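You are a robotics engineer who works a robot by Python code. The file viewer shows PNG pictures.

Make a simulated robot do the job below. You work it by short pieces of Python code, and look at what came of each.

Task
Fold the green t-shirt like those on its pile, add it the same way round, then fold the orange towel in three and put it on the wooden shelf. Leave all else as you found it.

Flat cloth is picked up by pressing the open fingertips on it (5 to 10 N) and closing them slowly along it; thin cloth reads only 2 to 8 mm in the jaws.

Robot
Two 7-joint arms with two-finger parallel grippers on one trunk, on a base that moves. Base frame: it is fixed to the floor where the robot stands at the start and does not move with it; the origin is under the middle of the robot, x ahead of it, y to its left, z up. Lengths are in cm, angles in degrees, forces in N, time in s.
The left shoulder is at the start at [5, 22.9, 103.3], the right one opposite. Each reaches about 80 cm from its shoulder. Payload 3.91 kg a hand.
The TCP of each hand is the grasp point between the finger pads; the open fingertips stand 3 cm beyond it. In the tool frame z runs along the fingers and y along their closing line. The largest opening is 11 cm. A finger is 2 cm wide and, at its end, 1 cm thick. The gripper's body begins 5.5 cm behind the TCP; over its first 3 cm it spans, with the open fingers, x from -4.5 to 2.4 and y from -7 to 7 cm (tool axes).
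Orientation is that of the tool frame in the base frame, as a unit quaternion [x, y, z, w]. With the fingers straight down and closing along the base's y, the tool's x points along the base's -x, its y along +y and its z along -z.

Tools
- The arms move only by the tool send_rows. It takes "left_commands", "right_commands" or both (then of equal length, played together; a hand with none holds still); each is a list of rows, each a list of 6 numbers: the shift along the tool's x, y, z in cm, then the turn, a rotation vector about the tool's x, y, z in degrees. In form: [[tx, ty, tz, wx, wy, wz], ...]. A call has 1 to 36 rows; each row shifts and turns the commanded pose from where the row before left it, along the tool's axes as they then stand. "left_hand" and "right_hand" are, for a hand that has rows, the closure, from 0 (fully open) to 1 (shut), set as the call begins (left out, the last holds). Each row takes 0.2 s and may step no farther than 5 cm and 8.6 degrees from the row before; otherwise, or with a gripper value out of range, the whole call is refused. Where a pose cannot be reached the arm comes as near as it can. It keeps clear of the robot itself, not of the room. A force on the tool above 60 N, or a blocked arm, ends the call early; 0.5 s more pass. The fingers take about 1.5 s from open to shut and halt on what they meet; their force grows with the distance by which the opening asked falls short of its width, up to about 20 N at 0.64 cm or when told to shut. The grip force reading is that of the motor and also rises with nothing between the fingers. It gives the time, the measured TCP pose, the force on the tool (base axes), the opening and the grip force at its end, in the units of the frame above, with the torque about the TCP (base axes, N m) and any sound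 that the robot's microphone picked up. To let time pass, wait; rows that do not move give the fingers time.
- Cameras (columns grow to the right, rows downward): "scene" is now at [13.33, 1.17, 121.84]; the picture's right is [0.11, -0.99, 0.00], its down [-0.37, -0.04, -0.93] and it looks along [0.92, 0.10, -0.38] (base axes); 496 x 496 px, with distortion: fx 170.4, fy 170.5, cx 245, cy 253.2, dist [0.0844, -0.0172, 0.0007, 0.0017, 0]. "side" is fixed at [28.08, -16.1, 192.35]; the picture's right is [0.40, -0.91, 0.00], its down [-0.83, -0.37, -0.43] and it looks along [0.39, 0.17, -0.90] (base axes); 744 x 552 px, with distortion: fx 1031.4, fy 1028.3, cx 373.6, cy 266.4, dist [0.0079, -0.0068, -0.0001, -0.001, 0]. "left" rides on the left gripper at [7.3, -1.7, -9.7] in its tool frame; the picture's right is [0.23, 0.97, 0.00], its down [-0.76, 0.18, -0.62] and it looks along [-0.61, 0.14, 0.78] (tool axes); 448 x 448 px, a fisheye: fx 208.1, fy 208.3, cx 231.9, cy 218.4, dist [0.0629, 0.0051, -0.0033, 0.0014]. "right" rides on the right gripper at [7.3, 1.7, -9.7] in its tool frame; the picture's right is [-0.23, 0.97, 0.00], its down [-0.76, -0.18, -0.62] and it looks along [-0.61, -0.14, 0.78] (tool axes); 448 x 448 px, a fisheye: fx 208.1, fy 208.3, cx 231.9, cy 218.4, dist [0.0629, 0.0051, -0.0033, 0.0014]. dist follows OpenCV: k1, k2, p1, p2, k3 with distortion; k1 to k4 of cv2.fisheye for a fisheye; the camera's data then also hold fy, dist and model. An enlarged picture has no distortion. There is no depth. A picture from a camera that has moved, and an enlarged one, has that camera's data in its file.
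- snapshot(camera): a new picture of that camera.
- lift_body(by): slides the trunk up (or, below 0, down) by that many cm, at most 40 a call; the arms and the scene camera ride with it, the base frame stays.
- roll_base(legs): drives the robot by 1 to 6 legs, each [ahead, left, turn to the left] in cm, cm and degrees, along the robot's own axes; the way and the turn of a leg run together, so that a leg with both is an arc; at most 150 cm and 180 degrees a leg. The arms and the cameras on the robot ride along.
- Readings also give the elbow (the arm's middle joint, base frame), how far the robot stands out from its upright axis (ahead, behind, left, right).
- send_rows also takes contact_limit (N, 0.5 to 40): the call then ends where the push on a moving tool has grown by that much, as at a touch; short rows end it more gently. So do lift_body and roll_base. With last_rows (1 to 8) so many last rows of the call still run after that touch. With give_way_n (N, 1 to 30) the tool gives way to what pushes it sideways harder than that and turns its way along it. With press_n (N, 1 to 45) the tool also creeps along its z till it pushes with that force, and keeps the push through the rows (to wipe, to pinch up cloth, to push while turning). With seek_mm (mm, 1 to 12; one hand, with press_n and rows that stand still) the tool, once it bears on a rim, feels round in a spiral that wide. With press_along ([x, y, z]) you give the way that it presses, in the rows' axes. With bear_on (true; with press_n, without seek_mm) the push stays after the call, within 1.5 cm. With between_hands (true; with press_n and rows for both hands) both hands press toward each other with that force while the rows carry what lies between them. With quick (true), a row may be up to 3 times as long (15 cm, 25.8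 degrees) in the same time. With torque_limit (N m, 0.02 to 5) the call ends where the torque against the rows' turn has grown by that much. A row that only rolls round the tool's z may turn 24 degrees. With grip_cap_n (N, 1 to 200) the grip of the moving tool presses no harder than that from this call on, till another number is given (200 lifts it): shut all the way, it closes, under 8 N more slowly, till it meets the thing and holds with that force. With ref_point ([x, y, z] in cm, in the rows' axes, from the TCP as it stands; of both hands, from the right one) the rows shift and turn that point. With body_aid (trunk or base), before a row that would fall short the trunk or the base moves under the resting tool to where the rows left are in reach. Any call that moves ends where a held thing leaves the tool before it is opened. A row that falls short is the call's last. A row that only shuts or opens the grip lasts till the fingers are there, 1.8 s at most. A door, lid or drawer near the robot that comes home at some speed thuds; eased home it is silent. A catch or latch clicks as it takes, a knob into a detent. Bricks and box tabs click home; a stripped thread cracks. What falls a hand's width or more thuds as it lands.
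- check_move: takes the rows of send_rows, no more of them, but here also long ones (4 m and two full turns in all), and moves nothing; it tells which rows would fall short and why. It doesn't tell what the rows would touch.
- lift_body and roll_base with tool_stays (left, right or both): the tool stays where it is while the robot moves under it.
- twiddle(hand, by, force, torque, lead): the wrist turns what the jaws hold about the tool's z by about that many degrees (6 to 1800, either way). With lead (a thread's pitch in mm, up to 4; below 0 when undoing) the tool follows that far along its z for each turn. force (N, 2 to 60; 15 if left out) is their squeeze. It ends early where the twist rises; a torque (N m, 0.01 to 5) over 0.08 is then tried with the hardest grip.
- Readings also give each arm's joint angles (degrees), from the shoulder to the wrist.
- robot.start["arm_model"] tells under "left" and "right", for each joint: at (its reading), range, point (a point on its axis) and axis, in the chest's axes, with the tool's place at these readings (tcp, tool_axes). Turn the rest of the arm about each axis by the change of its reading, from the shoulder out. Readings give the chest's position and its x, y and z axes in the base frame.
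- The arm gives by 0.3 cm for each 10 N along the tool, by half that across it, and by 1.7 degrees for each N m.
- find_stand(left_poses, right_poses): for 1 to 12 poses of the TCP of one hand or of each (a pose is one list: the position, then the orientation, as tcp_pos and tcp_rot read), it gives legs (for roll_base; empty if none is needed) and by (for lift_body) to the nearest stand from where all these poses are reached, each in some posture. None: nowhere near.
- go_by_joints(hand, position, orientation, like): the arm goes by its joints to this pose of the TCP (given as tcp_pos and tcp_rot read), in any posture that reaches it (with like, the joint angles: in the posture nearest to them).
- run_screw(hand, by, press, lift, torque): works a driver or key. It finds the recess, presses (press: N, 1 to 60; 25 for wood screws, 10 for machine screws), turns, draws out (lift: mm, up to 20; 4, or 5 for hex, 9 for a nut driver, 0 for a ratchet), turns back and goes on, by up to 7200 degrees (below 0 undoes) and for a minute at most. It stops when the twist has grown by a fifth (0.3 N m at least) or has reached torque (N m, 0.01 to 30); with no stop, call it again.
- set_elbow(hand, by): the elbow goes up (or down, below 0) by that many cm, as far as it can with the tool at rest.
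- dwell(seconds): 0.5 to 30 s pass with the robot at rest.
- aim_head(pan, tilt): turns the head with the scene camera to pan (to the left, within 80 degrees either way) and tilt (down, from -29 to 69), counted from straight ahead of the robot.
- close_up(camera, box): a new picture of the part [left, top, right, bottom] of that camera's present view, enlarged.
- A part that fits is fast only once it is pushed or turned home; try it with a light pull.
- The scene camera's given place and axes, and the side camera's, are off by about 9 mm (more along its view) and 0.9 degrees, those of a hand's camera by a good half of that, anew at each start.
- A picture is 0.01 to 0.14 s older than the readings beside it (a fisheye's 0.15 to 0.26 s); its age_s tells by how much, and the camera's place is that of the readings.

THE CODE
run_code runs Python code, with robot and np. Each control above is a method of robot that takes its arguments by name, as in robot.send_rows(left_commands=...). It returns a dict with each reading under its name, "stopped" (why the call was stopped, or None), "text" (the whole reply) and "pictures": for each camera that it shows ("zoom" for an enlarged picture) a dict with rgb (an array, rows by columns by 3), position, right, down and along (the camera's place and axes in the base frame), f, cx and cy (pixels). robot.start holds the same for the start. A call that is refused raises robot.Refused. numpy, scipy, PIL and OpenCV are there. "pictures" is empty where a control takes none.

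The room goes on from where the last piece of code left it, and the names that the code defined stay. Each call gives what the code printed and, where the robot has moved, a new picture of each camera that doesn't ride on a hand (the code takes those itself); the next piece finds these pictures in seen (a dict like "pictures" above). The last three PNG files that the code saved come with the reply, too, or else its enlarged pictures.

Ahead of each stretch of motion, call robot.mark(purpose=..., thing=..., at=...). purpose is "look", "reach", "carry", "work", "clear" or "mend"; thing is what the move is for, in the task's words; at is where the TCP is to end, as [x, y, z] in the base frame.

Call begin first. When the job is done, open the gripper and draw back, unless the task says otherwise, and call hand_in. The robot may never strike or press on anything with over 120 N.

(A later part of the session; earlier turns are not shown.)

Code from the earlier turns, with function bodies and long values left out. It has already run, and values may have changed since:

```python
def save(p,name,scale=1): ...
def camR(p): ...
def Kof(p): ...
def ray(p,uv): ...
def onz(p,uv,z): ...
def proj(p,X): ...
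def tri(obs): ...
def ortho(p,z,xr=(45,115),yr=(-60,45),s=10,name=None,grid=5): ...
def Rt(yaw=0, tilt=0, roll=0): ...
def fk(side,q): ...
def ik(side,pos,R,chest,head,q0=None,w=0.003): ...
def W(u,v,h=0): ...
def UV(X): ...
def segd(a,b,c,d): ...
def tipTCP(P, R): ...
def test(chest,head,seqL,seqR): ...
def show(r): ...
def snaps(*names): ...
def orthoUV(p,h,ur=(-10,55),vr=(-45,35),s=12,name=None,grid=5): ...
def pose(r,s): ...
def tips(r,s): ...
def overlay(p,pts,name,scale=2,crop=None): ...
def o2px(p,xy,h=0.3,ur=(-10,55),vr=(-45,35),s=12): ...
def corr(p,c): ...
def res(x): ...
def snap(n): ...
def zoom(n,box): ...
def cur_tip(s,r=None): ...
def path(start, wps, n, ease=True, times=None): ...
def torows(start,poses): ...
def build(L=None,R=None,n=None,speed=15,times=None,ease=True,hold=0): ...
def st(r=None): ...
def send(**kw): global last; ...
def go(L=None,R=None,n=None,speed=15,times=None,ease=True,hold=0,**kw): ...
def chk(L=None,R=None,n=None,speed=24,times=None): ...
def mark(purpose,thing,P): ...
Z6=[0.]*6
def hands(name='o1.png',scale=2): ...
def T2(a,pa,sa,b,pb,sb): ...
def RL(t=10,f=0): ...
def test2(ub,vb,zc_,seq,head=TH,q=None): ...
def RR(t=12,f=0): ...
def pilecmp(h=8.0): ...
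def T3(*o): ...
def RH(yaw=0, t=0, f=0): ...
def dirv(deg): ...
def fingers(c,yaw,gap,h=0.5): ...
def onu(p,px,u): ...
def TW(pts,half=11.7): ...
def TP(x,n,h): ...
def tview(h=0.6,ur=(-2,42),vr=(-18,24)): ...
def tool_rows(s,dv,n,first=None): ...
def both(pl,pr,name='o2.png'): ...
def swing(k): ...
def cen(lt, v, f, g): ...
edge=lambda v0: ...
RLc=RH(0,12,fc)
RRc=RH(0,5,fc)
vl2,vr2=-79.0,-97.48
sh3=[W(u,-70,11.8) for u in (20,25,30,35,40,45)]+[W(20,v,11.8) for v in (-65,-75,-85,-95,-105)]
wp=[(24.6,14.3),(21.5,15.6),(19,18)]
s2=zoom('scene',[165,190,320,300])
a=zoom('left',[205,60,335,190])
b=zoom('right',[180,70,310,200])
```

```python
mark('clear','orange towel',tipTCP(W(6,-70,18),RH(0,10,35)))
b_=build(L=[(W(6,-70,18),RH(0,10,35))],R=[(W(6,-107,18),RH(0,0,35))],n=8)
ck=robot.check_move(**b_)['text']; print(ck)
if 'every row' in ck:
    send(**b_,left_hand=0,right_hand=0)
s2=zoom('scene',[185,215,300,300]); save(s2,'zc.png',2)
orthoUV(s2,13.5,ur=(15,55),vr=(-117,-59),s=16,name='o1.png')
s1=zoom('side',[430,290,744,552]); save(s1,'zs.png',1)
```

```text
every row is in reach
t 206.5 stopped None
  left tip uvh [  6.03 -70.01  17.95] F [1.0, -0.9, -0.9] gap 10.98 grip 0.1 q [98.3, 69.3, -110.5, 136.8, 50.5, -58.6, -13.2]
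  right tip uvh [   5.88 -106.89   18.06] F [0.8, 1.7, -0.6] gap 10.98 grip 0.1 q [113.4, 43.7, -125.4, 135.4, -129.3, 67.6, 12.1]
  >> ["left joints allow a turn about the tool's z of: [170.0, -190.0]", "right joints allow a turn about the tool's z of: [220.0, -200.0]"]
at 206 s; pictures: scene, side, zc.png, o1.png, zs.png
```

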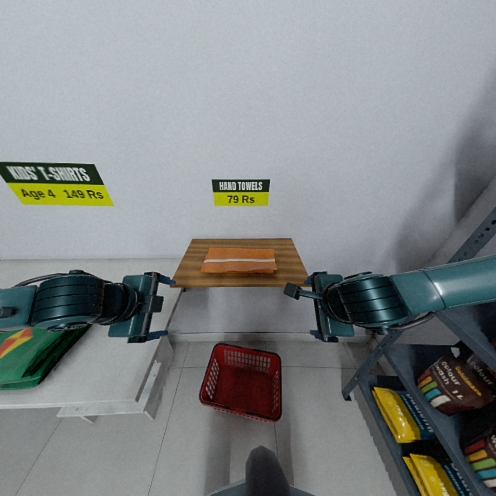

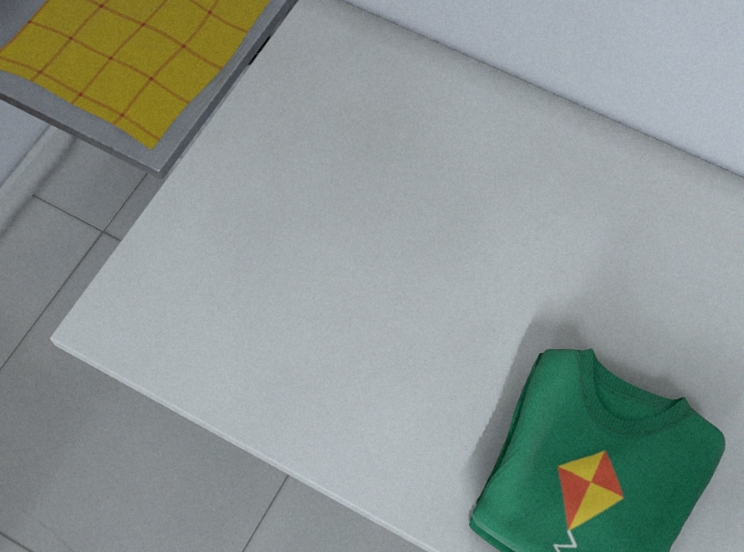

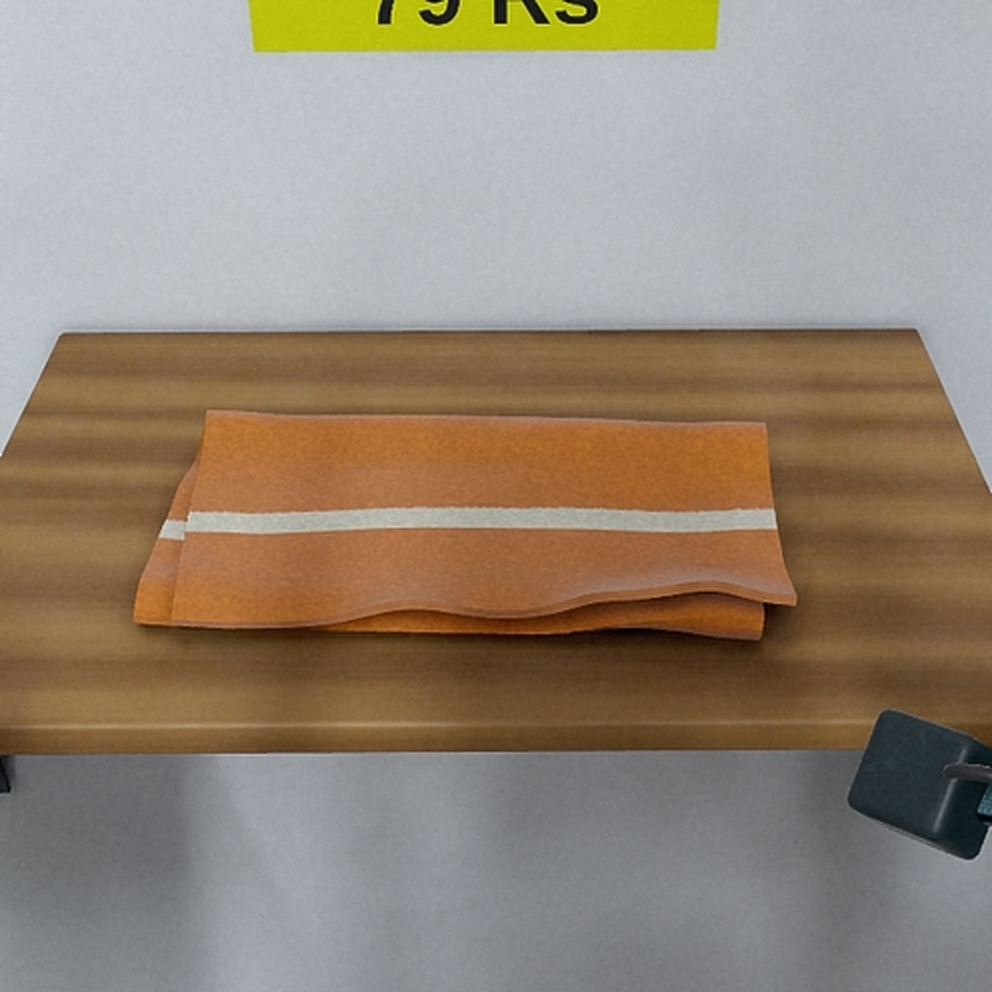

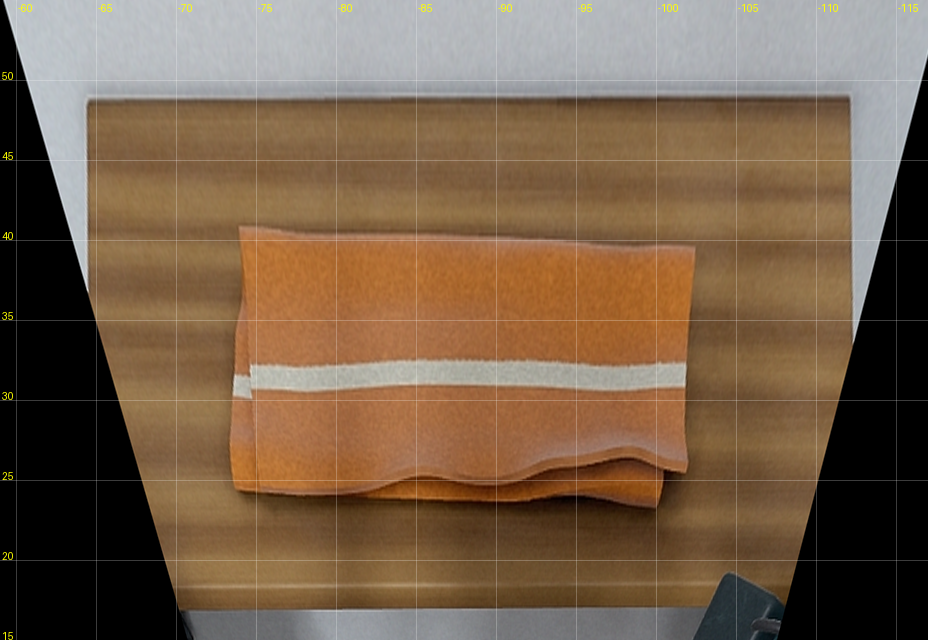

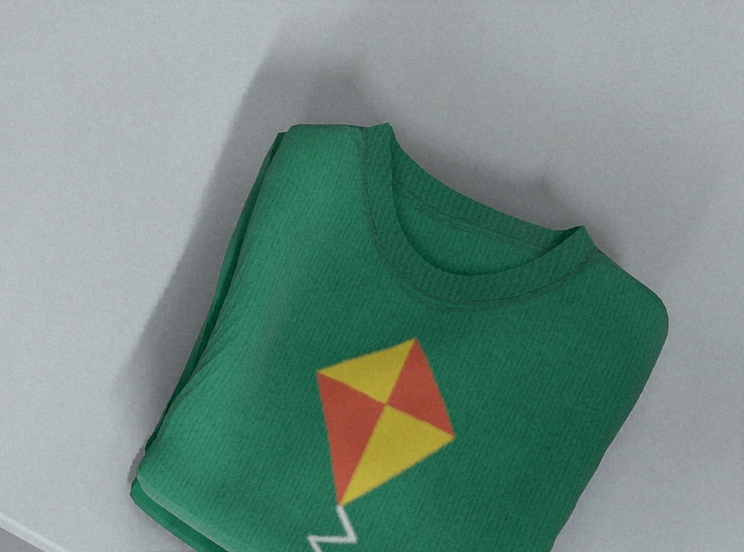

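```python
print('E2 right corner',T3((b,(412,795),2),(s2,(796,600),2)))
print('F1 right',T3((b,(352,752),2),(s2,(764,622),2)))
print('F2 right',T3((b,(720,540),2),(s2,(767,423),2)))
print('E2 left',T3((a,(255,425),2),(s2,(173,622),2)))
print('F1 left',T3((a,(281,247),2),(s2,(135,622),2)))
print('F2 left',T3((a,(691,322),2),(s2,(207,411),2)))
hands('hands.png')
```

```text
E2 right corner (array([  24.59, -101.62,   14.67]), [0.11, 0.11])
F1 right (array([  23.79, -100.23,   14.16]), [0.11, 0.11])
F2 right (array([  35.99, -101.79,   15.93]), [0.09, 0.09])
E2 left (array([ 24.68, -75.29,  13.26]), [0.03, 0.03])
F1 left (array([ 25.71, -73.31,  12.31]), [0.06, 0.06])
F2 left (array([ 38.85, -74.52,  14.61]), [0.12, 0.12])
at 206 s; pictures: hands.png
```

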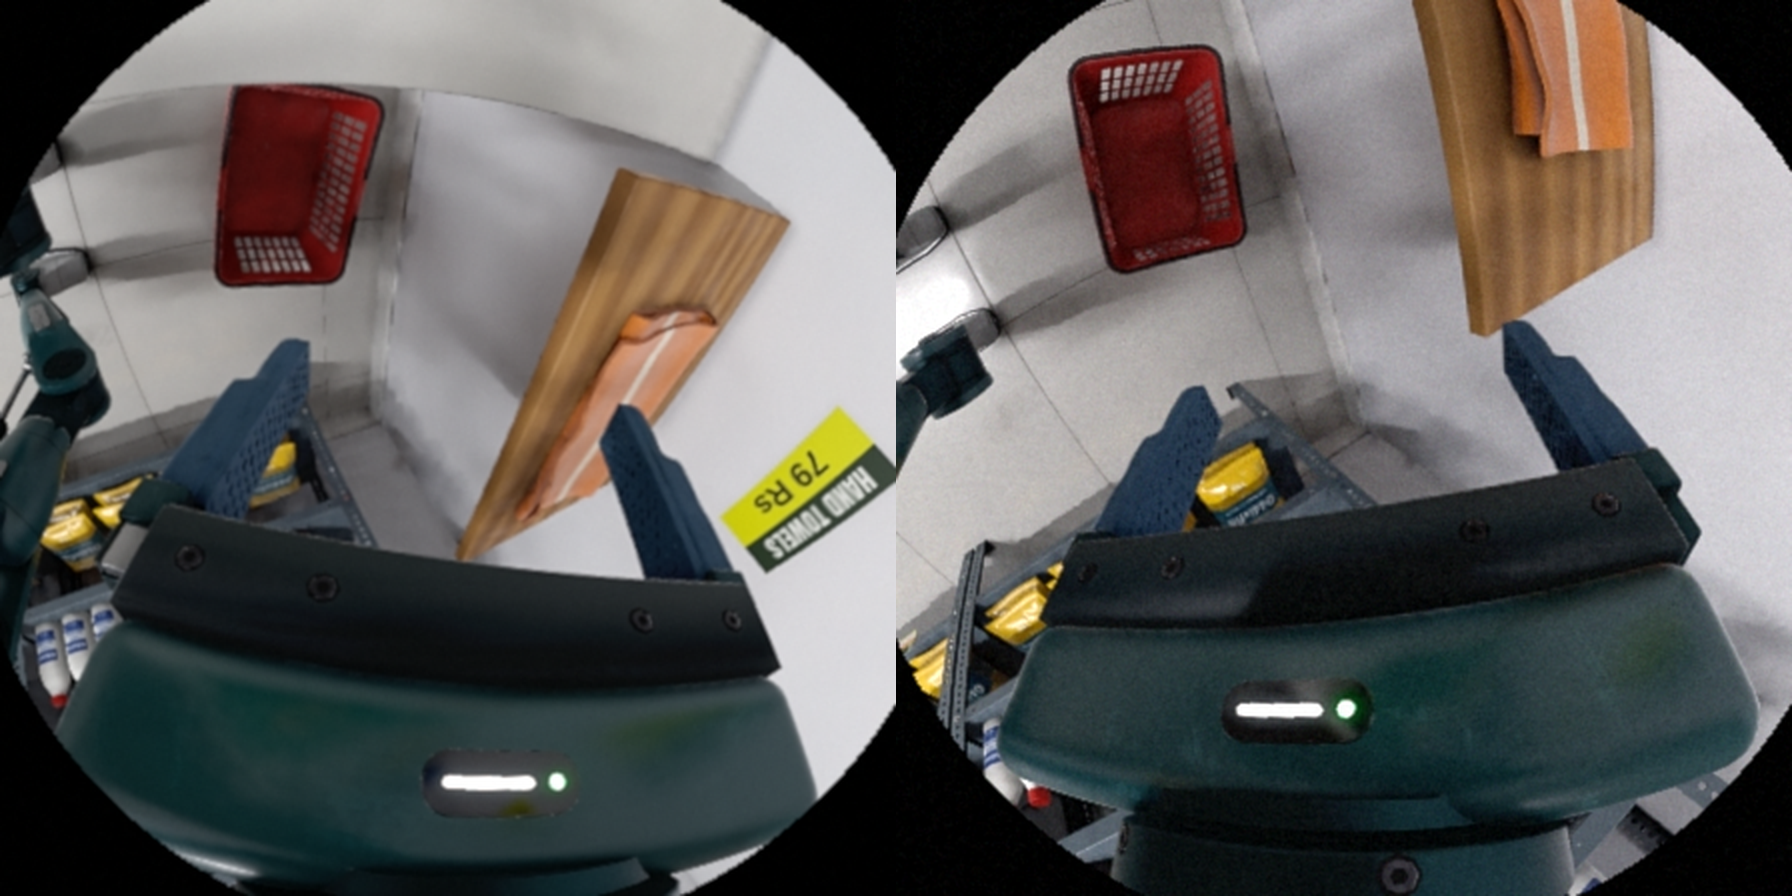

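Request:
hand_in()

```text
Handed in.
```

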